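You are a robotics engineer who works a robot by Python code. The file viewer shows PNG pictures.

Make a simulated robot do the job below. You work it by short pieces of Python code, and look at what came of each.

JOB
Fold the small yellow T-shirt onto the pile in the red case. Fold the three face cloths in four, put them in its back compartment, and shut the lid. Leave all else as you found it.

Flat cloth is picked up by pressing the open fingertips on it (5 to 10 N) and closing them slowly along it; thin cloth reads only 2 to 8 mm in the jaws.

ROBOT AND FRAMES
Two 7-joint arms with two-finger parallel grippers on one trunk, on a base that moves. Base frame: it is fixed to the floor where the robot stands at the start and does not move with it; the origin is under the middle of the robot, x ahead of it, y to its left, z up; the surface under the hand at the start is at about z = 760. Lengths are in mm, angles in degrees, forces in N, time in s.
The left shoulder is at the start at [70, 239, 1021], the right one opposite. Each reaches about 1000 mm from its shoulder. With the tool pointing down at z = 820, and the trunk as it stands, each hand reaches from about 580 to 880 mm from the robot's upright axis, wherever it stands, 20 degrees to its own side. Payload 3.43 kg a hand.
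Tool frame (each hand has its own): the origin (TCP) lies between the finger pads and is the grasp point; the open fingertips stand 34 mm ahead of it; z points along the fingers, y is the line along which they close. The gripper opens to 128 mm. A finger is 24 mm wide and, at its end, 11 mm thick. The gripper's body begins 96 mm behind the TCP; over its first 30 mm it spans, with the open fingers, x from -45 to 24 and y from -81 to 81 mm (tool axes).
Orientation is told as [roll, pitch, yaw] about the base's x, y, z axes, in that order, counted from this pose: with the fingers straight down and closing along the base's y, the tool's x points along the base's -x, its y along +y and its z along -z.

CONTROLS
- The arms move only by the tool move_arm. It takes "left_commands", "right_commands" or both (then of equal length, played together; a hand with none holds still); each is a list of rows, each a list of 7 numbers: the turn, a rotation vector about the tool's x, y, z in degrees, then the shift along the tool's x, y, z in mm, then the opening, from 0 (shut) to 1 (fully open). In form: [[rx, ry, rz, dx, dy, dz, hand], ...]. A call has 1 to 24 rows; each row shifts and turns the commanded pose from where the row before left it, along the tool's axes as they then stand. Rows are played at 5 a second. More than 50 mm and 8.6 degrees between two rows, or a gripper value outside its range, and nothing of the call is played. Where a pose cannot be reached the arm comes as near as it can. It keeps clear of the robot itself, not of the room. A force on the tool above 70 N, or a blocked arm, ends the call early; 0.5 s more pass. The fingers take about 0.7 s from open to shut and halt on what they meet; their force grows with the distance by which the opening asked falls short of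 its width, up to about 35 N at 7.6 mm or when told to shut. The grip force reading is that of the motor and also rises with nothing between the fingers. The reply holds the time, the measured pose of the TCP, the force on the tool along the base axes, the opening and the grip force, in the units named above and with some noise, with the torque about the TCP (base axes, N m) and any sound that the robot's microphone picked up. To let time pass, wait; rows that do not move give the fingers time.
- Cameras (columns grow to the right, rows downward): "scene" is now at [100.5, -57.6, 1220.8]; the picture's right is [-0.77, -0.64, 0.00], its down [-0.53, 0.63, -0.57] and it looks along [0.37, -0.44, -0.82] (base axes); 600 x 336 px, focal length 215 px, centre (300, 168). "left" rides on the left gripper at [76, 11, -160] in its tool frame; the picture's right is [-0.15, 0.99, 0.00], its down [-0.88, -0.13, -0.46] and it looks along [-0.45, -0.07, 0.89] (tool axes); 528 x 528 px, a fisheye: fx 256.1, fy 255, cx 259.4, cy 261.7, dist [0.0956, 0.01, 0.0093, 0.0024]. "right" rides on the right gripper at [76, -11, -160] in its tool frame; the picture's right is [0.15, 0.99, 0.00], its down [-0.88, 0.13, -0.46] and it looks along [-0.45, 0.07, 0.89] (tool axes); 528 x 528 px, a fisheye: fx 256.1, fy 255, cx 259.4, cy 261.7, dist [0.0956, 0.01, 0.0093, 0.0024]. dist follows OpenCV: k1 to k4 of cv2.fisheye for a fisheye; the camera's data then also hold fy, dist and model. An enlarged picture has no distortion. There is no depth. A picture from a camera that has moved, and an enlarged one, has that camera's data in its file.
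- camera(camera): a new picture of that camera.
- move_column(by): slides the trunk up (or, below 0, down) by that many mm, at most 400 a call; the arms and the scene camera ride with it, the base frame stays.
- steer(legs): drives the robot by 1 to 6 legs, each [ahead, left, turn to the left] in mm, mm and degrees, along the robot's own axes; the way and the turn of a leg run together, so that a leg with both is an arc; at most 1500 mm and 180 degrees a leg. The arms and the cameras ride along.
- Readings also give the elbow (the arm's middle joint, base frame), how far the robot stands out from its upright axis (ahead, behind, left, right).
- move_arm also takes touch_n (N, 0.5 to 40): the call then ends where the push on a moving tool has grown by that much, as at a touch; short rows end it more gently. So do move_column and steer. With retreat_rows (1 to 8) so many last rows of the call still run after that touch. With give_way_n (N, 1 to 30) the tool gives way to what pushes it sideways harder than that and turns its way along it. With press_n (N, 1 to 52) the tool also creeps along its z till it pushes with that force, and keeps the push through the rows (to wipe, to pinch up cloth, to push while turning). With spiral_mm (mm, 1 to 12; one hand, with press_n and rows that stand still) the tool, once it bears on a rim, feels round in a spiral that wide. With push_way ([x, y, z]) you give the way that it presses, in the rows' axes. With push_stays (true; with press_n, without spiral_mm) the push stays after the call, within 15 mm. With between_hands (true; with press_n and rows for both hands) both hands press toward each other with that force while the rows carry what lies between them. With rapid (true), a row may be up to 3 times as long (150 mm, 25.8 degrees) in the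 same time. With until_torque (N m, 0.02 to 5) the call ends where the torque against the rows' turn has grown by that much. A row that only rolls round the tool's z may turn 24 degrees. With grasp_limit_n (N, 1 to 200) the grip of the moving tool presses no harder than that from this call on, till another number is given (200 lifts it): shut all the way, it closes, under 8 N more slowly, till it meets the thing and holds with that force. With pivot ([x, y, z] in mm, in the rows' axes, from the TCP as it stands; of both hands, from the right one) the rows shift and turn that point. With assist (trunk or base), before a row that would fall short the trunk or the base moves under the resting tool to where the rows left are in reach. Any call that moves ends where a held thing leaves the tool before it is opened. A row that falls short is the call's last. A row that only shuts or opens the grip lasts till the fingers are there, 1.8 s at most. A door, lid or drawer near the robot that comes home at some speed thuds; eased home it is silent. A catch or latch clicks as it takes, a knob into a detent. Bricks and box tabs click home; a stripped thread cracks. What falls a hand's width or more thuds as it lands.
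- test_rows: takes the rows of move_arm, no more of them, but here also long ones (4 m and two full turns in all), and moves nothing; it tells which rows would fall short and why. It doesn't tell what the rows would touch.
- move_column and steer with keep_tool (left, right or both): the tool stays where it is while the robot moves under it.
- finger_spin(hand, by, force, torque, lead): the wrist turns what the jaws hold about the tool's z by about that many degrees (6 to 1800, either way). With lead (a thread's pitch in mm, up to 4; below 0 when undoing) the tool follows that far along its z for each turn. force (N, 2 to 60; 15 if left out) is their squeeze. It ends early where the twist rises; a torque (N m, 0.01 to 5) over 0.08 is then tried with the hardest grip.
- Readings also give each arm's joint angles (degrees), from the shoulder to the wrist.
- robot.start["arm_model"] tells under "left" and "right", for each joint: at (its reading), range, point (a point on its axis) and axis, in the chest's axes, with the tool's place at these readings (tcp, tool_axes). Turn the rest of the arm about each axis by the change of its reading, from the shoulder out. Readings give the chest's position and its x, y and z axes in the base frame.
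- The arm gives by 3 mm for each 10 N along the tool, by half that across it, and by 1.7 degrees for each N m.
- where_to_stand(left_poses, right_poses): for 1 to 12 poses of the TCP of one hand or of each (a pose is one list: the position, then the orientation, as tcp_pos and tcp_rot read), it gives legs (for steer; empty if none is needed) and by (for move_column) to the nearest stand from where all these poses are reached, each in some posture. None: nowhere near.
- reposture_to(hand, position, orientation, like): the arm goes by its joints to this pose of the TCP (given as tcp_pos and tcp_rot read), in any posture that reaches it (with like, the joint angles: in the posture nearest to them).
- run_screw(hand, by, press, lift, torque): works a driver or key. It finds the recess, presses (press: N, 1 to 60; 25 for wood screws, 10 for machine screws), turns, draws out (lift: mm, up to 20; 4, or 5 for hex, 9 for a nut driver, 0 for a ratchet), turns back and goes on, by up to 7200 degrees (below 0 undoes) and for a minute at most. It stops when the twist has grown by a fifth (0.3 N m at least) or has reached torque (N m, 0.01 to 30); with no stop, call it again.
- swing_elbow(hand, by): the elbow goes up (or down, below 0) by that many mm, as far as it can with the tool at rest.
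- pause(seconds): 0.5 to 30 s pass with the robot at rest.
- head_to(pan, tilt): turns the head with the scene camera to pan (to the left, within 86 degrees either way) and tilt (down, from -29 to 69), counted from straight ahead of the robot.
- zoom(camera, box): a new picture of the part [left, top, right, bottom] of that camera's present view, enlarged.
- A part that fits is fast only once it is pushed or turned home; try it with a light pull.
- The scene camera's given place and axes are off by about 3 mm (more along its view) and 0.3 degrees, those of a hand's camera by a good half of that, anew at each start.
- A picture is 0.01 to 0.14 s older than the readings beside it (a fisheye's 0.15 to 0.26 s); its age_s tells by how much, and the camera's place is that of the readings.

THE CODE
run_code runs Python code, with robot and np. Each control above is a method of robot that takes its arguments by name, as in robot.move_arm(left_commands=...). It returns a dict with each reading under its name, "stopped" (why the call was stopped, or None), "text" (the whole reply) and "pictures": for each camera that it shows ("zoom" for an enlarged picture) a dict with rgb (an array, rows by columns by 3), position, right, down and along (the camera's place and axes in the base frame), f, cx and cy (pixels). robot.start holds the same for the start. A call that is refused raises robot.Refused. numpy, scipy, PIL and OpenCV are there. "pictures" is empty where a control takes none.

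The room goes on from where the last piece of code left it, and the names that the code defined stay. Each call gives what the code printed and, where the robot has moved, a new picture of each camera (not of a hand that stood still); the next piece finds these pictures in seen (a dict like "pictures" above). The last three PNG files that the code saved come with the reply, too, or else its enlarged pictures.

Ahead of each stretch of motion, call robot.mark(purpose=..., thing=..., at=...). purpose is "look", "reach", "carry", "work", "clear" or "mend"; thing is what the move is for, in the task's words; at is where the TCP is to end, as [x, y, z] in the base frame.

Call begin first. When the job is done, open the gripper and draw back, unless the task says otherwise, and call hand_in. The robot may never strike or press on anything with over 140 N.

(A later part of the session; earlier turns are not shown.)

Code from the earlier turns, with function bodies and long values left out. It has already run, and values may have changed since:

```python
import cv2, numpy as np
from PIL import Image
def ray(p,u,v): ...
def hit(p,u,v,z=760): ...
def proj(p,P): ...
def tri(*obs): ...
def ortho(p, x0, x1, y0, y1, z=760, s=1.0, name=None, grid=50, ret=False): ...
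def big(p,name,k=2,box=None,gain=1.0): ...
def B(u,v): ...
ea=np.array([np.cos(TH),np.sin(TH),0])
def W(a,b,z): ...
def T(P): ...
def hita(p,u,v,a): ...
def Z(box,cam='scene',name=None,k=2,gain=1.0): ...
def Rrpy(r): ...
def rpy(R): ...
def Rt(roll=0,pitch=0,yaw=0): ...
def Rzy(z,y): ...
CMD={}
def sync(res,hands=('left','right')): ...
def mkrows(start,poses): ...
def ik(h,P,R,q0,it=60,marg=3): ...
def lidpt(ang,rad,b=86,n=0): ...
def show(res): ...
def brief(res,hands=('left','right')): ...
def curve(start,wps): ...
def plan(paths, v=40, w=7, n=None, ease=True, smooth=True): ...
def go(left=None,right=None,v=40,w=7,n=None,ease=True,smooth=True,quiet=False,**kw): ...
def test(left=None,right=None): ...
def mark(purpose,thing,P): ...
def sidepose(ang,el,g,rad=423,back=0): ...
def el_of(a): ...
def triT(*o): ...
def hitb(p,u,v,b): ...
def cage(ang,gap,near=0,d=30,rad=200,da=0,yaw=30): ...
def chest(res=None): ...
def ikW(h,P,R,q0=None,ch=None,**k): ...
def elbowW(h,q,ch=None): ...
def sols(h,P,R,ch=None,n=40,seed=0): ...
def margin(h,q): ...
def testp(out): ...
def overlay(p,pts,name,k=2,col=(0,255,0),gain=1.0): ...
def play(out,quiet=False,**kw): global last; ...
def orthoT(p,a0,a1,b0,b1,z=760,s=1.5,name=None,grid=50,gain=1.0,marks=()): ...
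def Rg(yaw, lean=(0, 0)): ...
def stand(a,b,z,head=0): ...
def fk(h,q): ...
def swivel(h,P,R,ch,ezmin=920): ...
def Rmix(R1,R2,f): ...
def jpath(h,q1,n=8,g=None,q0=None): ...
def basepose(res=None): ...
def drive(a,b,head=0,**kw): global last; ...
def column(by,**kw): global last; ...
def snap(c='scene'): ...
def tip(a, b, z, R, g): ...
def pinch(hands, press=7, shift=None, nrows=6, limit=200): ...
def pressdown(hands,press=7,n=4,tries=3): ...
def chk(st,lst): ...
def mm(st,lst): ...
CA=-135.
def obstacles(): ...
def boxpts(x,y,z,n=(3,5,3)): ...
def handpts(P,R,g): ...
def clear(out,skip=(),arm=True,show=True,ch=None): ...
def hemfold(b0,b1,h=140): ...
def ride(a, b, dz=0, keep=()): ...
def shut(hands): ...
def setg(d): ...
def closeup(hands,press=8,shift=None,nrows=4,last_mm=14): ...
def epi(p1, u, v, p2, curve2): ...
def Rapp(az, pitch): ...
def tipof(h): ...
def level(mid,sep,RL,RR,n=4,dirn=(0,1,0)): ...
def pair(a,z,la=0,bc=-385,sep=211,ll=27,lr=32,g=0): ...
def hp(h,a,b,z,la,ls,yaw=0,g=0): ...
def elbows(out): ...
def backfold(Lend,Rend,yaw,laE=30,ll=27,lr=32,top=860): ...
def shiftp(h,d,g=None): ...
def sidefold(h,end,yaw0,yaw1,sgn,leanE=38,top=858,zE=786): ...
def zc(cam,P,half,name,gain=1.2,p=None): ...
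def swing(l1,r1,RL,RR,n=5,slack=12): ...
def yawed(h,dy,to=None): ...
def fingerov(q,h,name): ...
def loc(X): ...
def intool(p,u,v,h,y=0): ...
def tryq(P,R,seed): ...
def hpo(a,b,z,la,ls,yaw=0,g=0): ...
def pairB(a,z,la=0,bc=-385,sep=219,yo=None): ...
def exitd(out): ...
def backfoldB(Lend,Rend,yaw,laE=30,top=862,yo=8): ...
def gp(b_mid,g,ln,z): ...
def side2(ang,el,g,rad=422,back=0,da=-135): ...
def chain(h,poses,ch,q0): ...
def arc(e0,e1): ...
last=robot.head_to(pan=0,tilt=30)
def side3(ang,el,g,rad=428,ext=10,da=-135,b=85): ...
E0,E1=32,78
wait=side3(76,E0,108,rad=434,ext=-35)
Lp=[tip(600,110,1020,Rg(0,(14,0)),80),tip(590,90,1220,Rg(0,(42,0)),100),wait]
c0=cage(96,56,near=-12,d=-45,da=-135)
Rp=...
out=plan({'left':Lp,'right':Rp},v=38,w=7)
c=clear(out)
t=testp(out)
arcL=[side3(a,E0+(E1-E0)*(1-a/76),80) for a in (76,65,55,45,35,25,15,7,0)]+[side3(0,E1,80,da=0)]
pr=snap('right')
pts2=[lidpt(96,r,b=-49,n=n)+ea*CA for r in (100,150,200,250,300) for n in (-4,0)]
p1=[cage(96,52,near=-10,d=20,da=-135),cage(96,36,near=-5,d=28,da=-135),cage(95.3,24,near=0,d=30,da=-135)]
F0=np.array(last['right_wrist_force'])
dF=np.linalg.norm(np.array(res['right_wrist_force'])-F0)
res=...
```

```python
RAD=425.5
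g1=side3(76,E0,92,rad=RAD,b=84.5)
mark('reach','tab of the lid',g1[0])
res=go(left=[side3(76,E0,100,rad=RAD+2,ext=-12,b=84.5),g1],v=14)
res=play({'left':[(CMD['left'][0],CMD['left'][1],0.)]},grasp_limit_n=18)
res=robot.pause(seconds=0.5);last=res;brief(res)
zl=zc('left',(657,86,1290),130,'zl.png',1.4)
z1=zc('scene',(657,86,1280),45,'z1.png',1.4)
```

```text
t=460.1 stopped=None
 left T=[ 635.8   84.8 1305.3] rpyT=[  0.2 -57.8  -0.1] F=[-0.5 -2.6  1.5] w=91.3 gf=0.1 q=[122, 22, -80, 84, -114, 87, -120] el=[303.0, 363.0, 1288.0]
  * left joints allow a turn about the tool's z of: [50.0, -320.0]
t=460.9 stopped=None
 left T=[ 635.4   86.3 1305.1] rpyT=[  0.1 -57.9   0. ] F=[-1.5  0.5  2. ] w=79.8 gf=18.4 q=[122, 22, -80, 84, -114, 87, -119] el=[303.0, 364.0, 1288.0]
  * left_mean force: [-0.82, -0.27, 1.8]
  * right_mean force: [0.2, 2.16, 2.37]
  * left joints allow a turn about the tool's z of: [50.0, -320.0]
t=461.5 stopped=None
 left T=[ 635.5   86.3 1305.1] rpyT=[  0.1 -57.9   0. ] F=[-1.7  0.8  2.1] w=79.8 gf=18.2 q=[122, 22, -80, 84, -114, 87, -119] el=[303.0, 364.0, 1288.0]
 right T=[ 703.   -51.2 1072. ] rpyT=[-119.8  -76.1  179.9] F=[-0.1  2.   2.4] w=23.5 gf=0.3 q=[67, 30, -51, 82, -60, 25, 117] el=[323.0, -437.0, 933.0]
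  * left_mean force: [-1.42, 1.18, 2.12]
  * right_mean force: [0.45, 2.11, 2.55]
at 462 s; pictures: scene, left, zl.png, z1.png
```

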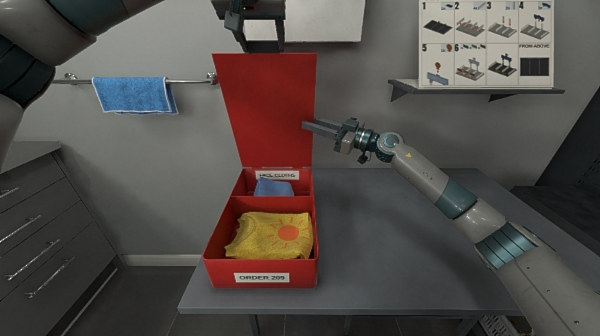

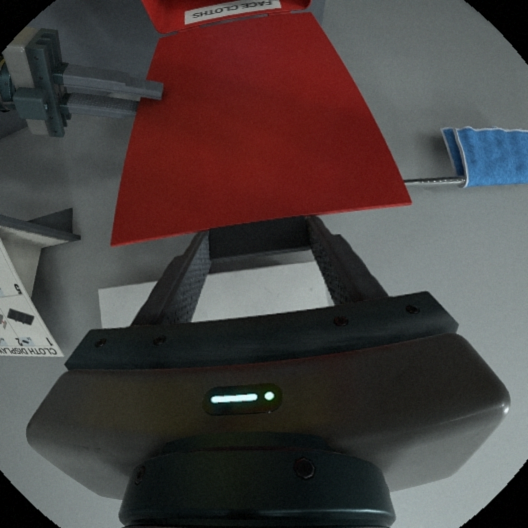

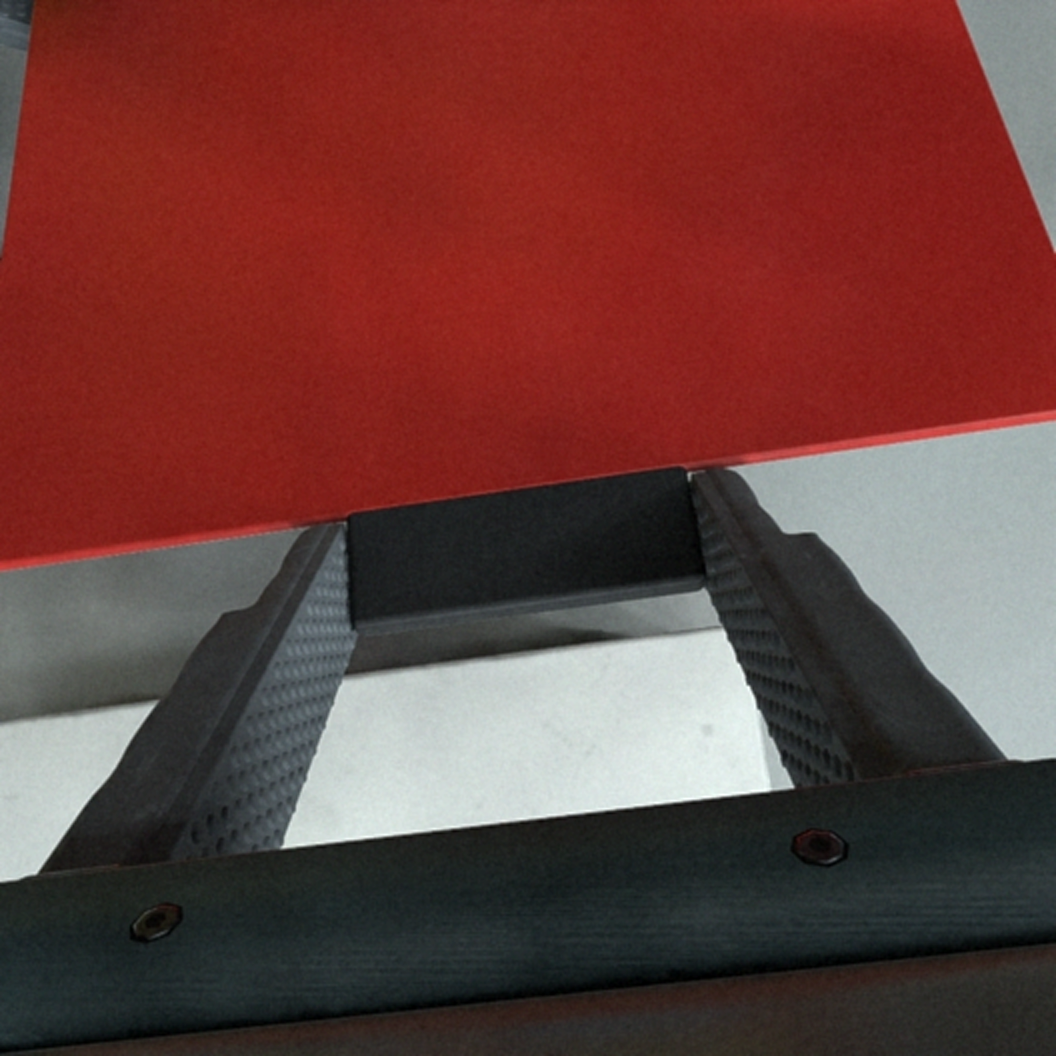

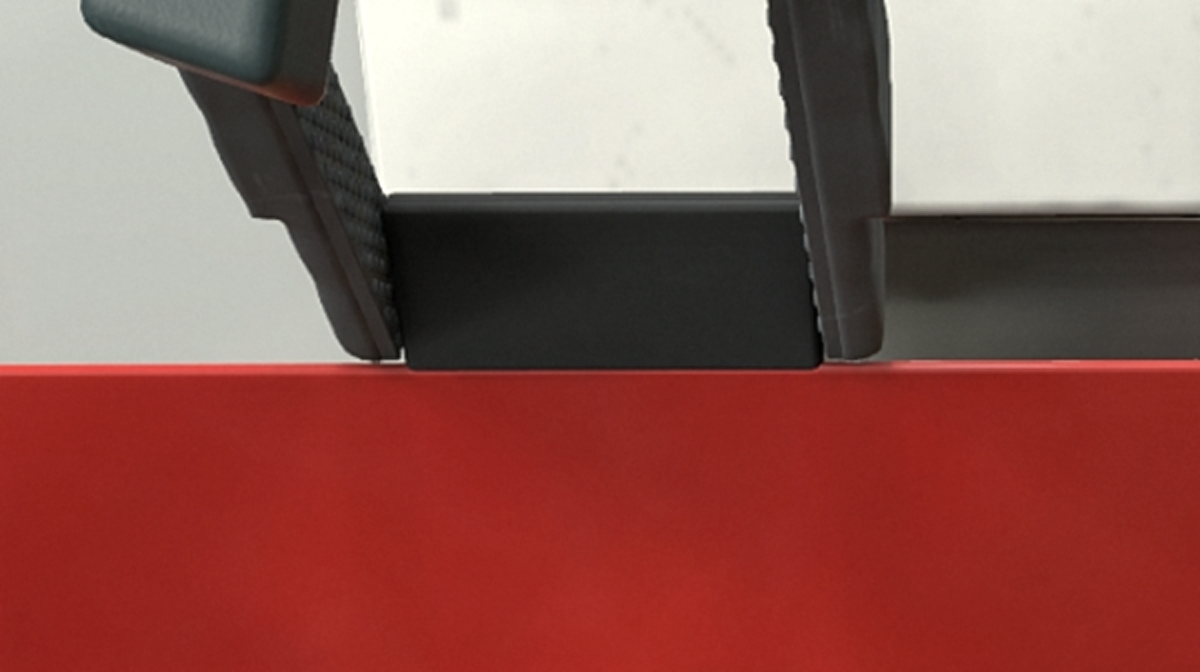

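```python
Rw=[cage(76,50,near=-9,d=22,da=-135),cage(76,56,near=-12,d=-40,da=-135)]
mark('clear','lid of the red case',Rw[-1][0])
res=go(right=Rw,n=6)
if not res.get('bad'):
    def arcp(a,da=-135): 
        P,R,g=side3(a,E0+(E1-E0)*(1-max(a,0)/76),0,rad=RAD,b=85.5,da=da);return P,R,0.
    angs=np.linspace(76,10,12)[1:]
    Lp=[arcp(a) for a in angs]
    r0=CMD['right'];Pe=W(560,-290,1020);Re=Rmix(r0[1],Rg(90,(0,55)),0.6)
    Rp=[(r0[0]+(Pe-r0[0])*min(1,f*1.4),Rmix(r0[1],Re,min(1,f*1.4)),56/128) for f in np.linspace(0,1,12)[1:]]
    out=plan({'left':Lp,'right':Rp},v=30,w=5)
    LIDOPEN=False
    c=clear(out);t=testp(out);print(len(out['left']),c,t)
    if 'every row' in t and c>10:
        mark('work','lid of the red case',arcp(0)[0])
        res=play(out)
        zs=zc('scene',(345,86,930),80,'zs.png',1.3)
```

```text
t=463.3 stopped=None
 right T=[ 705.6 -131.3 1072.7] rpyT=[-119.6  -75.8  179.7] F=[0.5 3.3 2.3] w=56.6 gf=0.1 q=[64, 34, -43, 79, -55, 34, 111] el=[301.0, -467.0, 923.0]
  * right joints allow a turn about the tool's z of: [140.0, -290.0]
clearances {}
17 64 every row is in reach
t=467.2 stopped=None
 left T=[332.9  83.6 976.3] rpyT=[  0.5 -18.5   0. ] F=[-1.8  0.2  0.6] w=79.9 gf=18.8 q=[111, 30, -86, 136, -84, 93, -73] el=[321.0, 414.0, 1208.0]
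 right T=[ 560.2 -289.9 1019.7] rpyT=[-22.6 -69.6 100. ] F=[1.9 2.5 1.5] w=56.6 gf=0.1 q=[66, 58, -47, 88, -48, 66, 116] el=[198.0, -597.0, 984.0]
  * left joints allow a turn about the tool's z of: [90.0, -250.0]
  * right joints allow a turn about the tool's z of: [60.0, -300.0]
at 467 s; pictures: scene, right, left, zs.png
```

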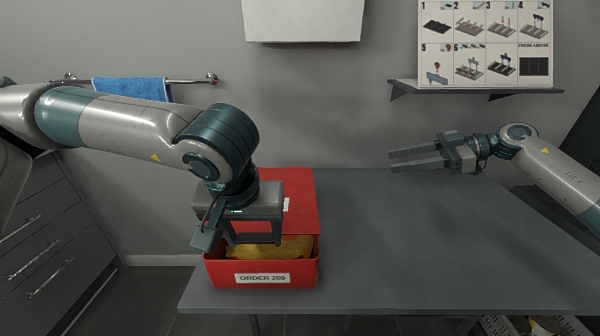

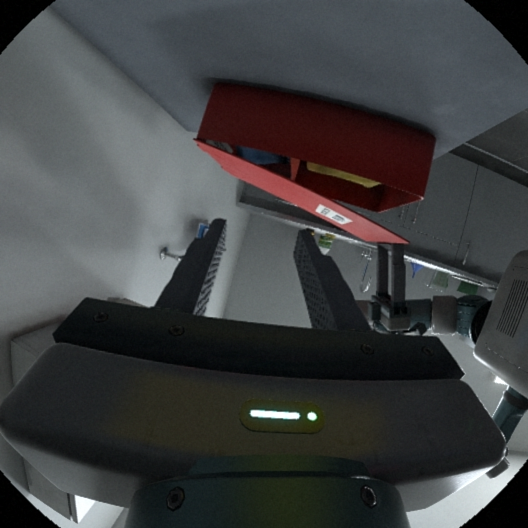

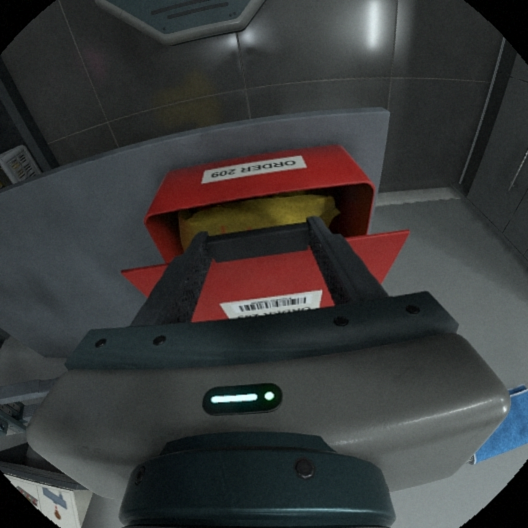

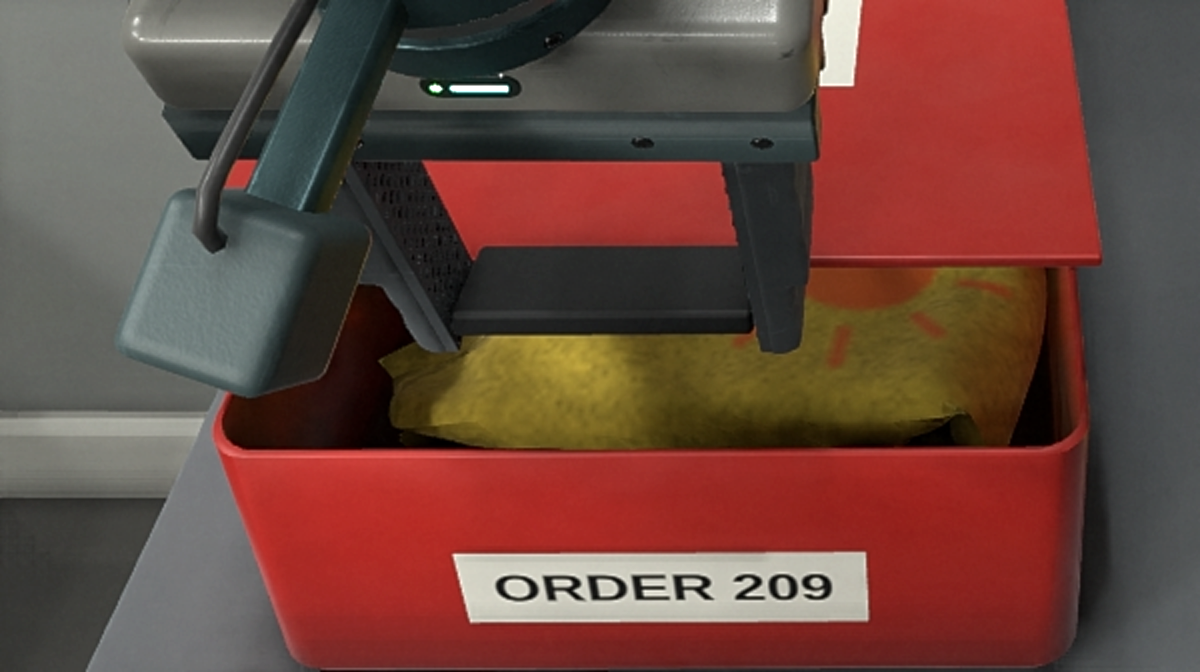

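```python
Lp=[arcp(a) for a in (7,4,2)]
out=plan({'left':Lp},v=14,w=3);print(testp(out))
res=play(out)
Lp=[arcp(a) for a in (1,0,-0.7)]
out=plan({'left':Lp},n=7,ease=False);print(testp(out))
res=play(out,touch_n=4)
print(res['text'][-400:])
zs=zc('scene',(345,86,870),70,'zs.png',1.3)
zr=zc('right',(520,-48,880),130,'zr.png',1.8)
```

```text
every row is in reach
t=468.8 stopped=None
 left T=[328.9  84.8 916.8] rpyT=[ -0.  -13.    0.1] F=[-1.2 -2.5 -0.7] w=79.9 gf=18.7 q=[104, 30, -90, 137, -89, 90, -74] el=[333.0, 418.0, 1163.0]
  * left joints allow a turn about the tool's z of: [90.0, -240.0]
every row is in reach
t=470.7 stopped=stopped in row 7 (left hand): the force on the tool changed by as much as was asked; the commanded pose now lies on the row's line, as far along as the tool got
 left T=[329.   84.8 903. ] rpyT=[  0.1 -12.1   0. ] F=[-0.7 -1.2  0.4] w=79.8 gf=18.4 q=[103, 30, -90, 137, -90, 90, -74] el=[336.0, 419.0, 1151.0]
  * left joints allow a turn about the tool's z of: [90.0, -240.0]
  * stopped in row 7 (left hand): the force on the tool changed by as much as was asked; the commanded pose now lies on the row's line, as far along as the tool got
bot x, y, heading: [-109.4, 14.5, -11.3]
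stands out: [720.0, 300.0, 490.0, 670.0]
chest position: [-106.0, 10.9, 1065.9]
chest axes: [[0.9802, -0.1981, -0.0039], [0.1981, 0.9802, 0.0013], [0.0036, -0.0021, 1.0]]
head pan, tilt: [0.0, 30.1]
stopped in row 7 (left hand): the force on the tool changed by as much as was asked; the commanded pose now lies on the row's line, as far along as the tool got
at 471 s; pictures: scene, left, zs.png, zr.png
```

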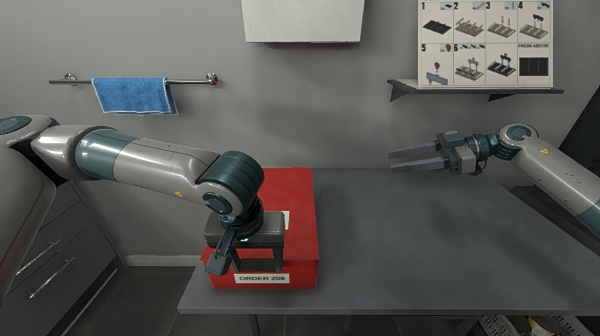

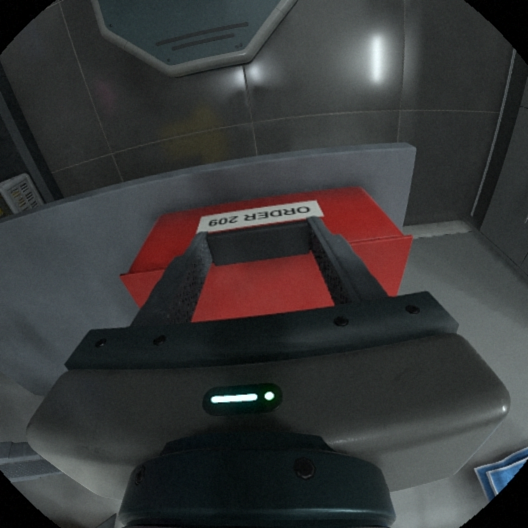

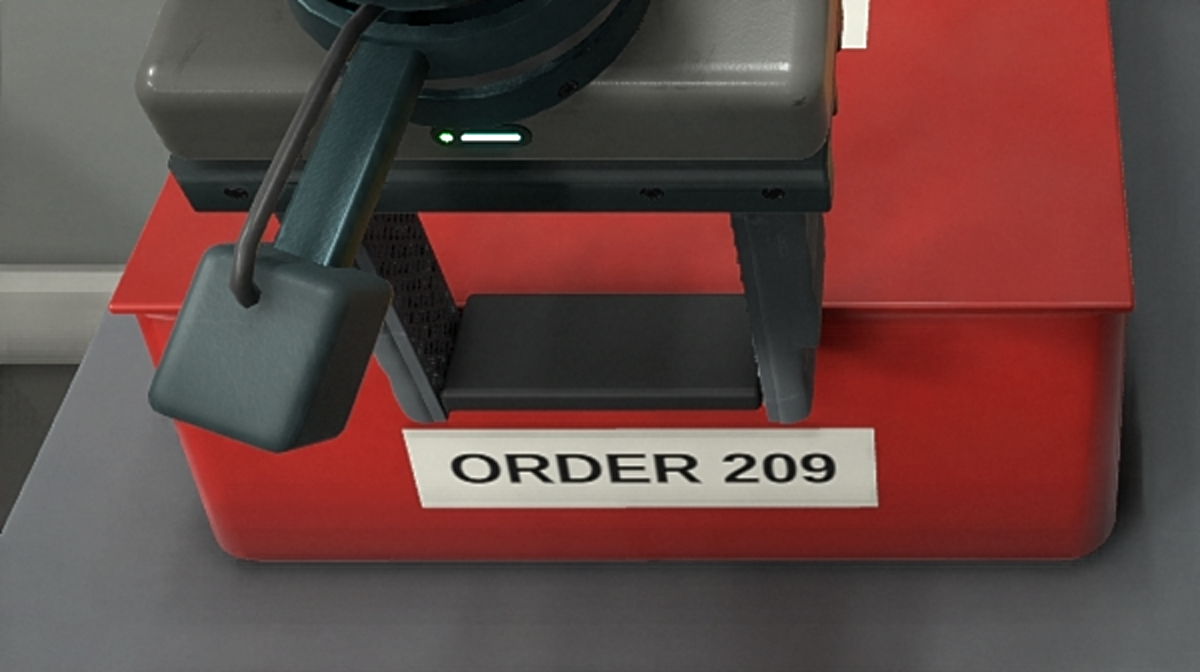

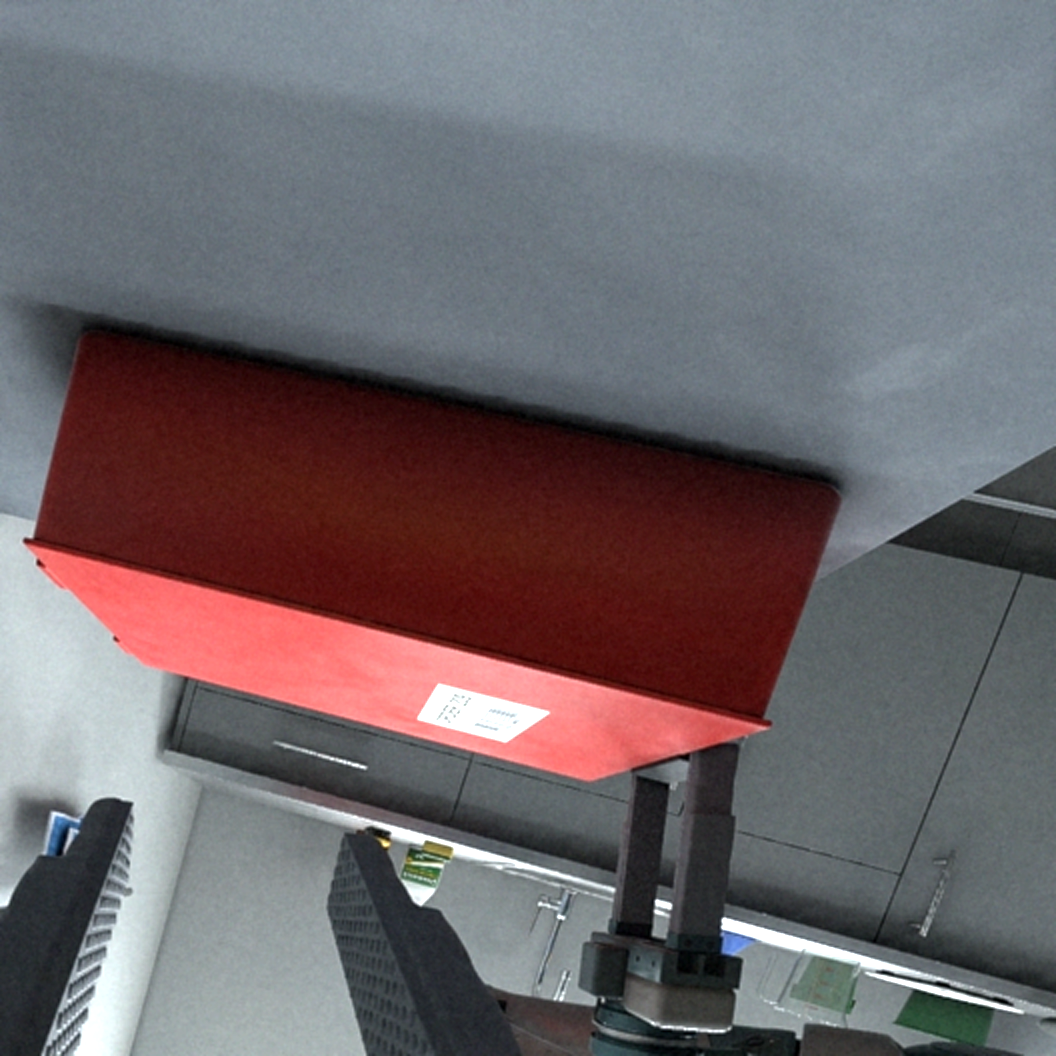

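```python
sync(last,['left']);CMD['left'][2]=0.
P,R,g=CMD['left'];t0=T(P)
goal=(W(t0[0]+136,85.3,t0[2]-0.4),R,0.)
out=plan({'left':[goal]},v=12)
t=testp(out);print(len(out['left']),t)
if 'every row' in t:
    mark('work','red case',goal[0])
    res=play(out)
    s=snap('scene')
    ptsC=[W(486,b,z) for b in (-48,219) for z in (760,880)]+[W(895,b,880) for b in (-48,219)]
    zs=zc('scene',(600,86,850),90,None,1.3);overlay(zs,ptsC,'zs.png',k=1)
    zr=zc('right',(680,-48,850),130,None,1.8);overlay(zr,ptsC,'zr.png',k=1)
```

```text
13 every row is in reach
t=473.6 stopped=None
 left T=[462.1  84.  903. ] rpyT=[  0.1 -11.   -0.6] F=[-9.   0.   5.6] w=79.8 gf=18.1 q=[100, 30, -92, 113, -92, 88, -97] el=[341.0, 415.0, 1133.0]
  * left joints allow a turn about the tool's z of: [70.0, -270.0]
at 474 s; pictures: scene, left, zs.png, zr.png
```

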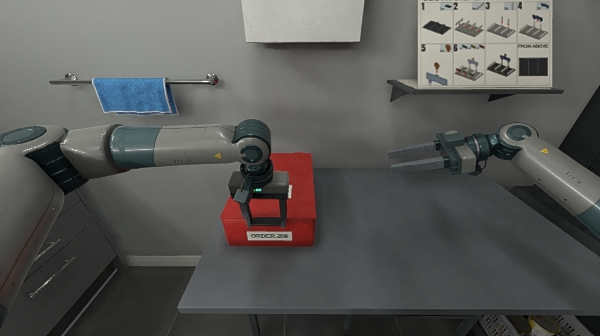

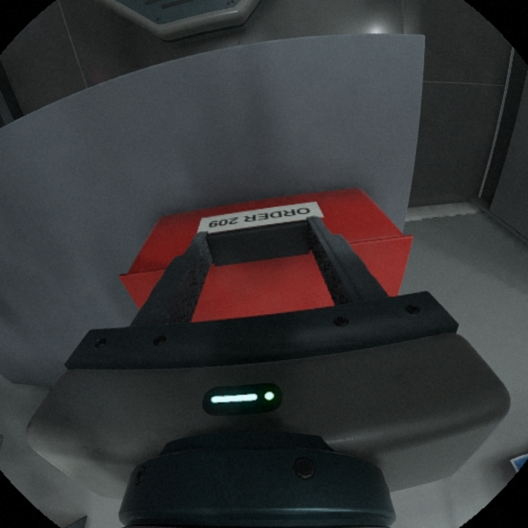

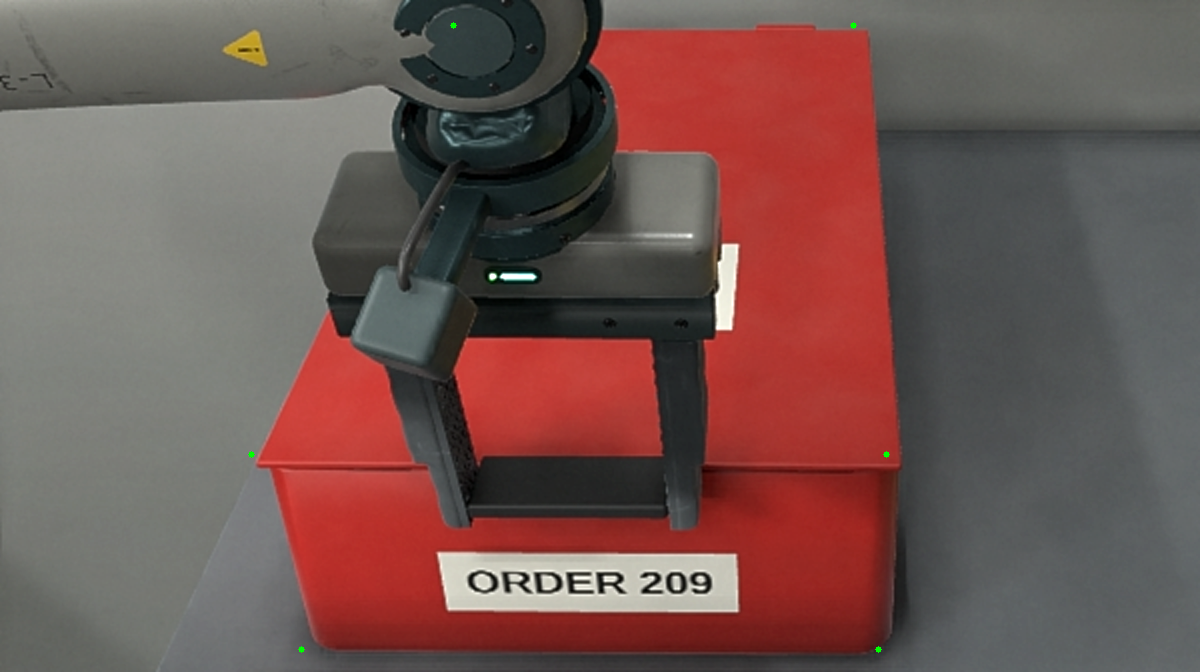

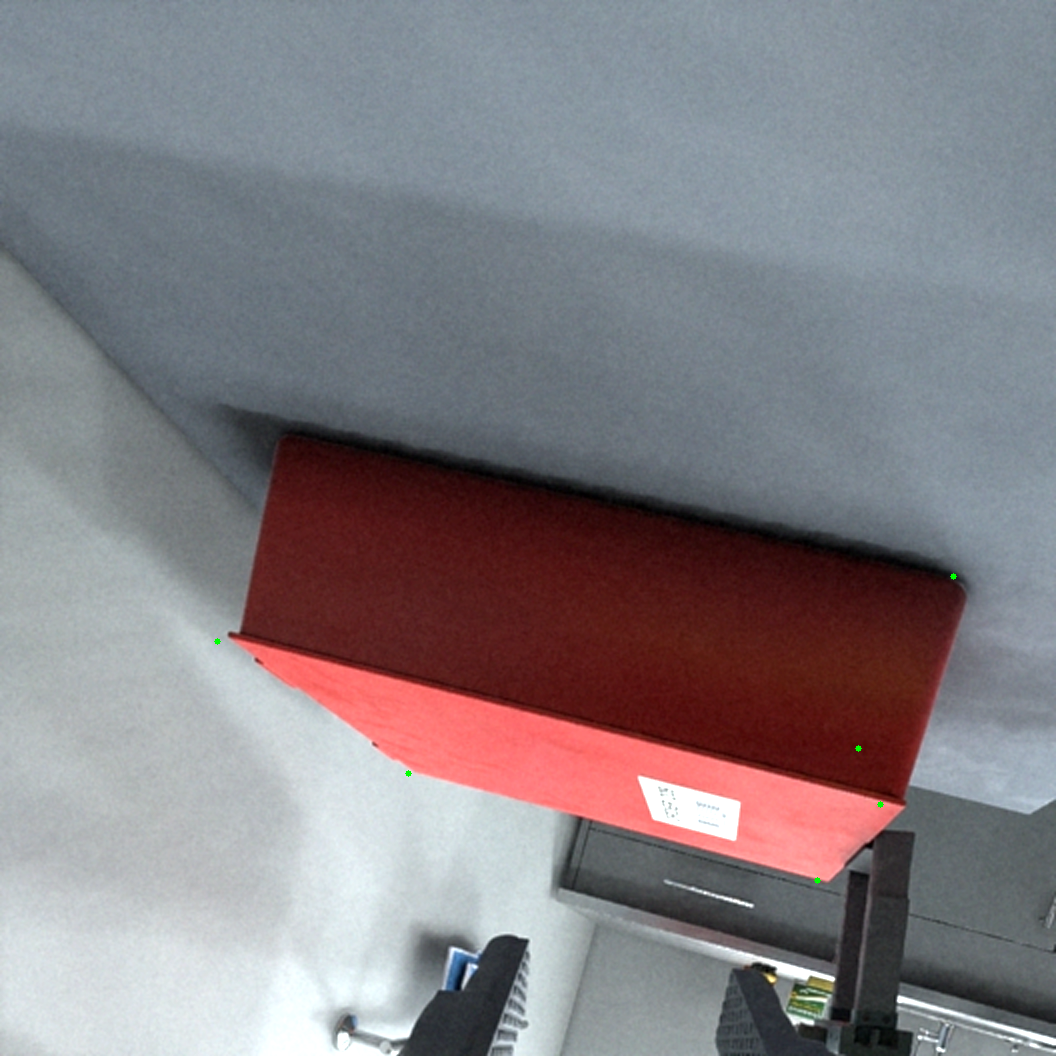

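```python
sync(last,['left']);CA=0.
P,R,g=CMD['left']
Lp=[(P+W(-25,0,45),R,108/128),(P+W(-70,70,150),R,110/128)]
mark('clear','red case',Lp[-1][0])
res=play({'left':[(P,R,100/128)]},grasp_limit_n=200,quiet=True)
out=plan({'left':Lp},v=26);print(testp(out))
res=play(out)
last=robot.pause(seconds=1.0);brief(last)
s=snap('scene');Image.fromarray(cv2.resize(s['rgb'],None,fx=2,fy=2,interpolation=cv2.INTER_CUBIC)).save('s.png')
zr=zc('right',(680,-48,850),130,'zr.png',1.8)
print('lid front corners',T(hit(s,*proj(s,W(480,-52,880)),880)))
pl=snap('left');orthoT(pl,420,640,-100,280,z=880,s=2.5,name='lo.png',grid=20,gain=1.3)
```

```text
every row is in reach
t=478.0 stopped=None
 left T=[ 394.8  155.7 1049.2] rpyT=[ -0.7 -11.8  -0.4] F=[ 0.7 -0.3 -0.4] w=107.8 gf=0.0 q=[113, 40, -82, 120, -75, 98, -98] el=[277.0, 483.0, 1206.0]
  * left joints allow a turn about the tool's z of: [70.0, -280.0]
t=479.0 stopped=None
 left T=[ 394.9  155.9 1049.1] rpyT=[ -0.7 -11.8  -0.3] F=[ 0.7 -0.5 -0.2] w=107.8 gf=0.2 q=[113, 40, -82, 120, -75, 98, -98] el=[277.0, 483.0, 1206.0]
 right T=[ 560.2 -290.  1019.6] rpyT=[-22.5 -69.6  99.9] F=[1.3 2.5 2. ] w=56.6 gf=0.0 q=[66, 58, -47, 88, -48, 66, 116] el=[197.0, -598.0, 985.0]
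  * left_mean force: [0.68, -0.35, -0.33]
  * right_mean force: [1.79, 2.19, 1.96]
lid front corners [480. -52. 880.]
at 479 s; pictures: scene, left, s.png, zr.png, lo.png
```

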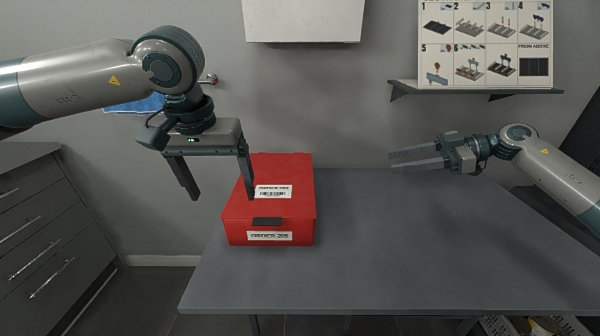

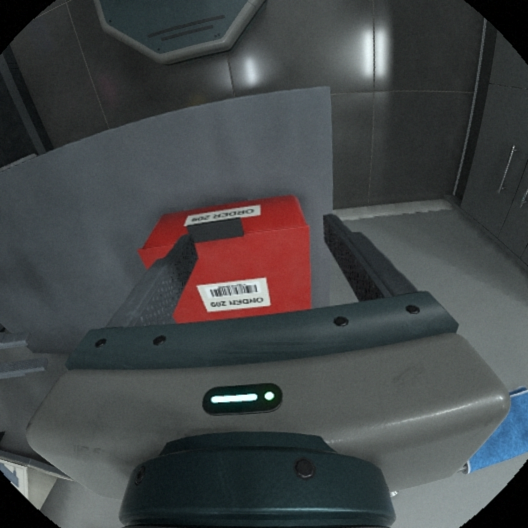

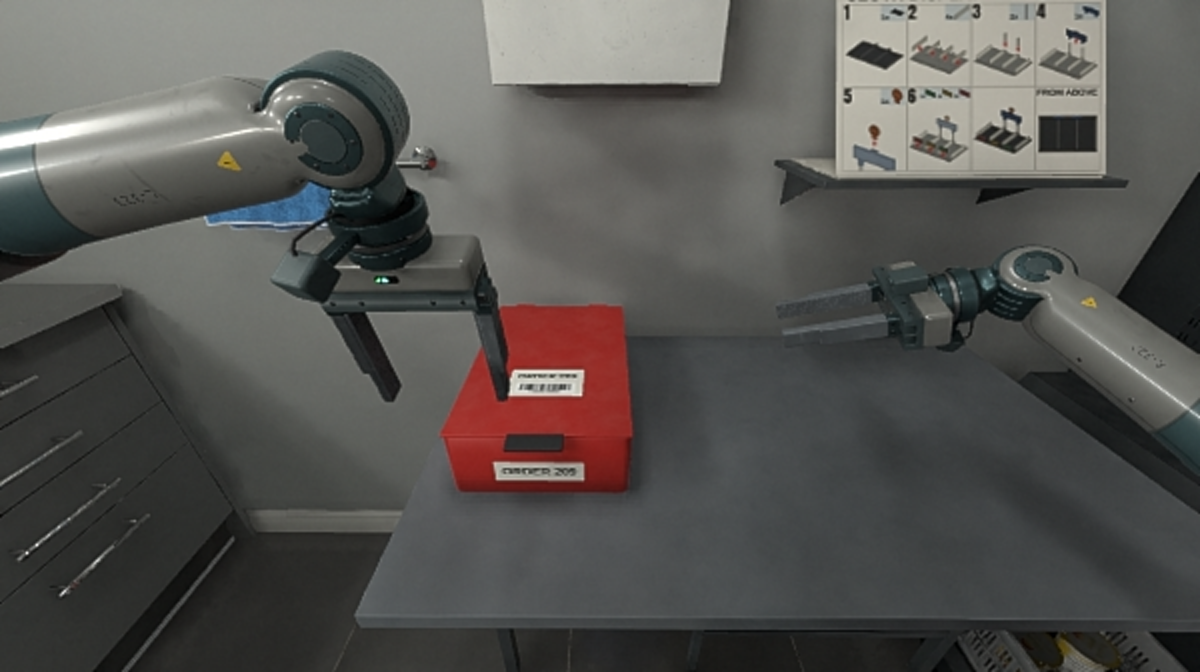

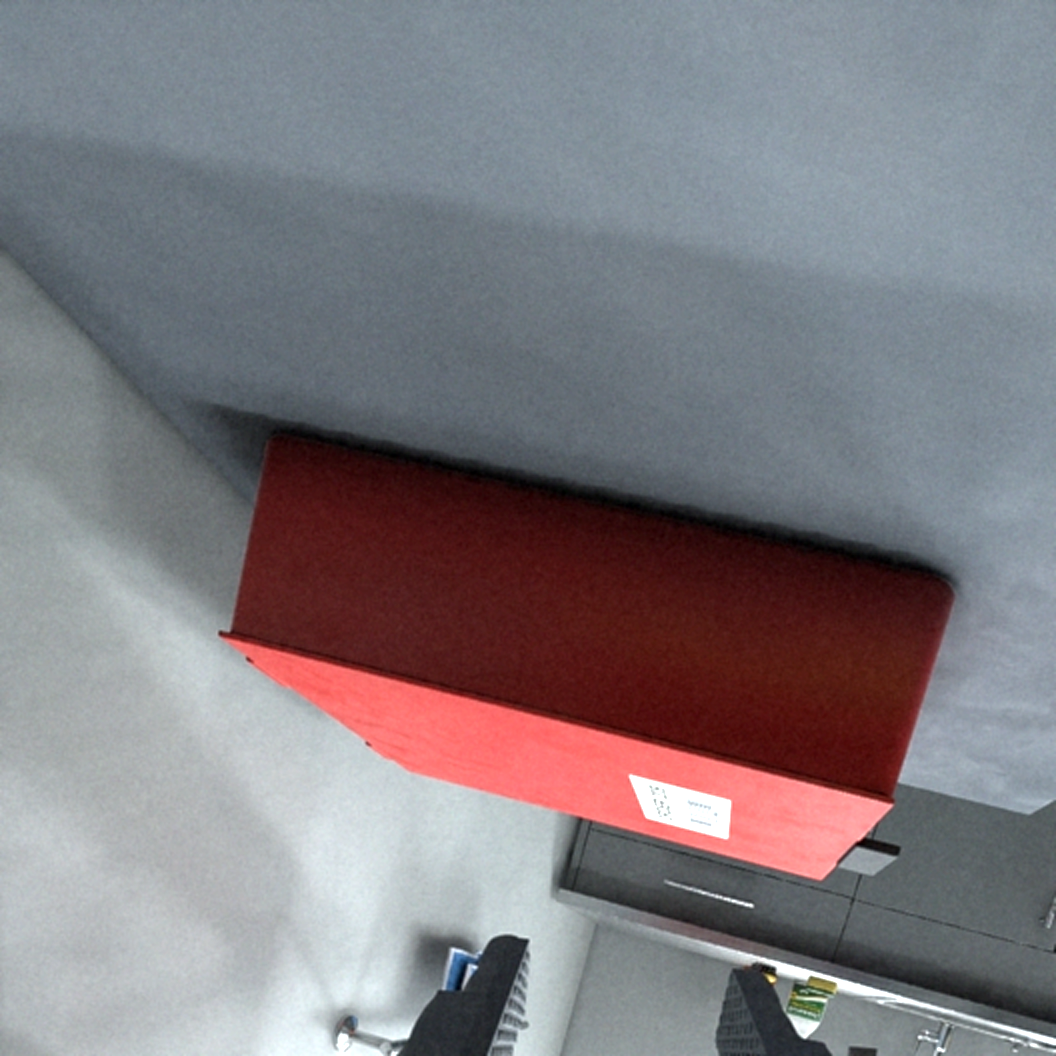

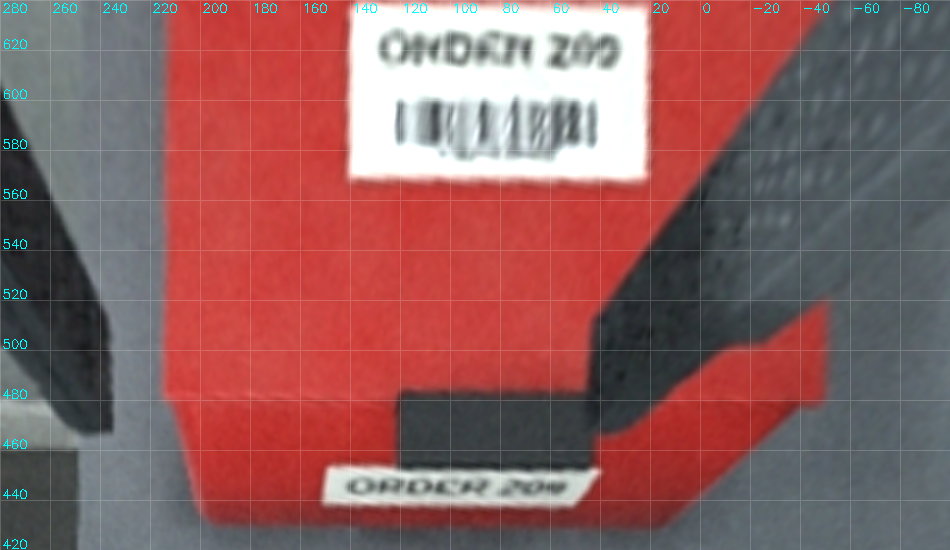

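Request:
hand_in()

```text
Handed in.
```

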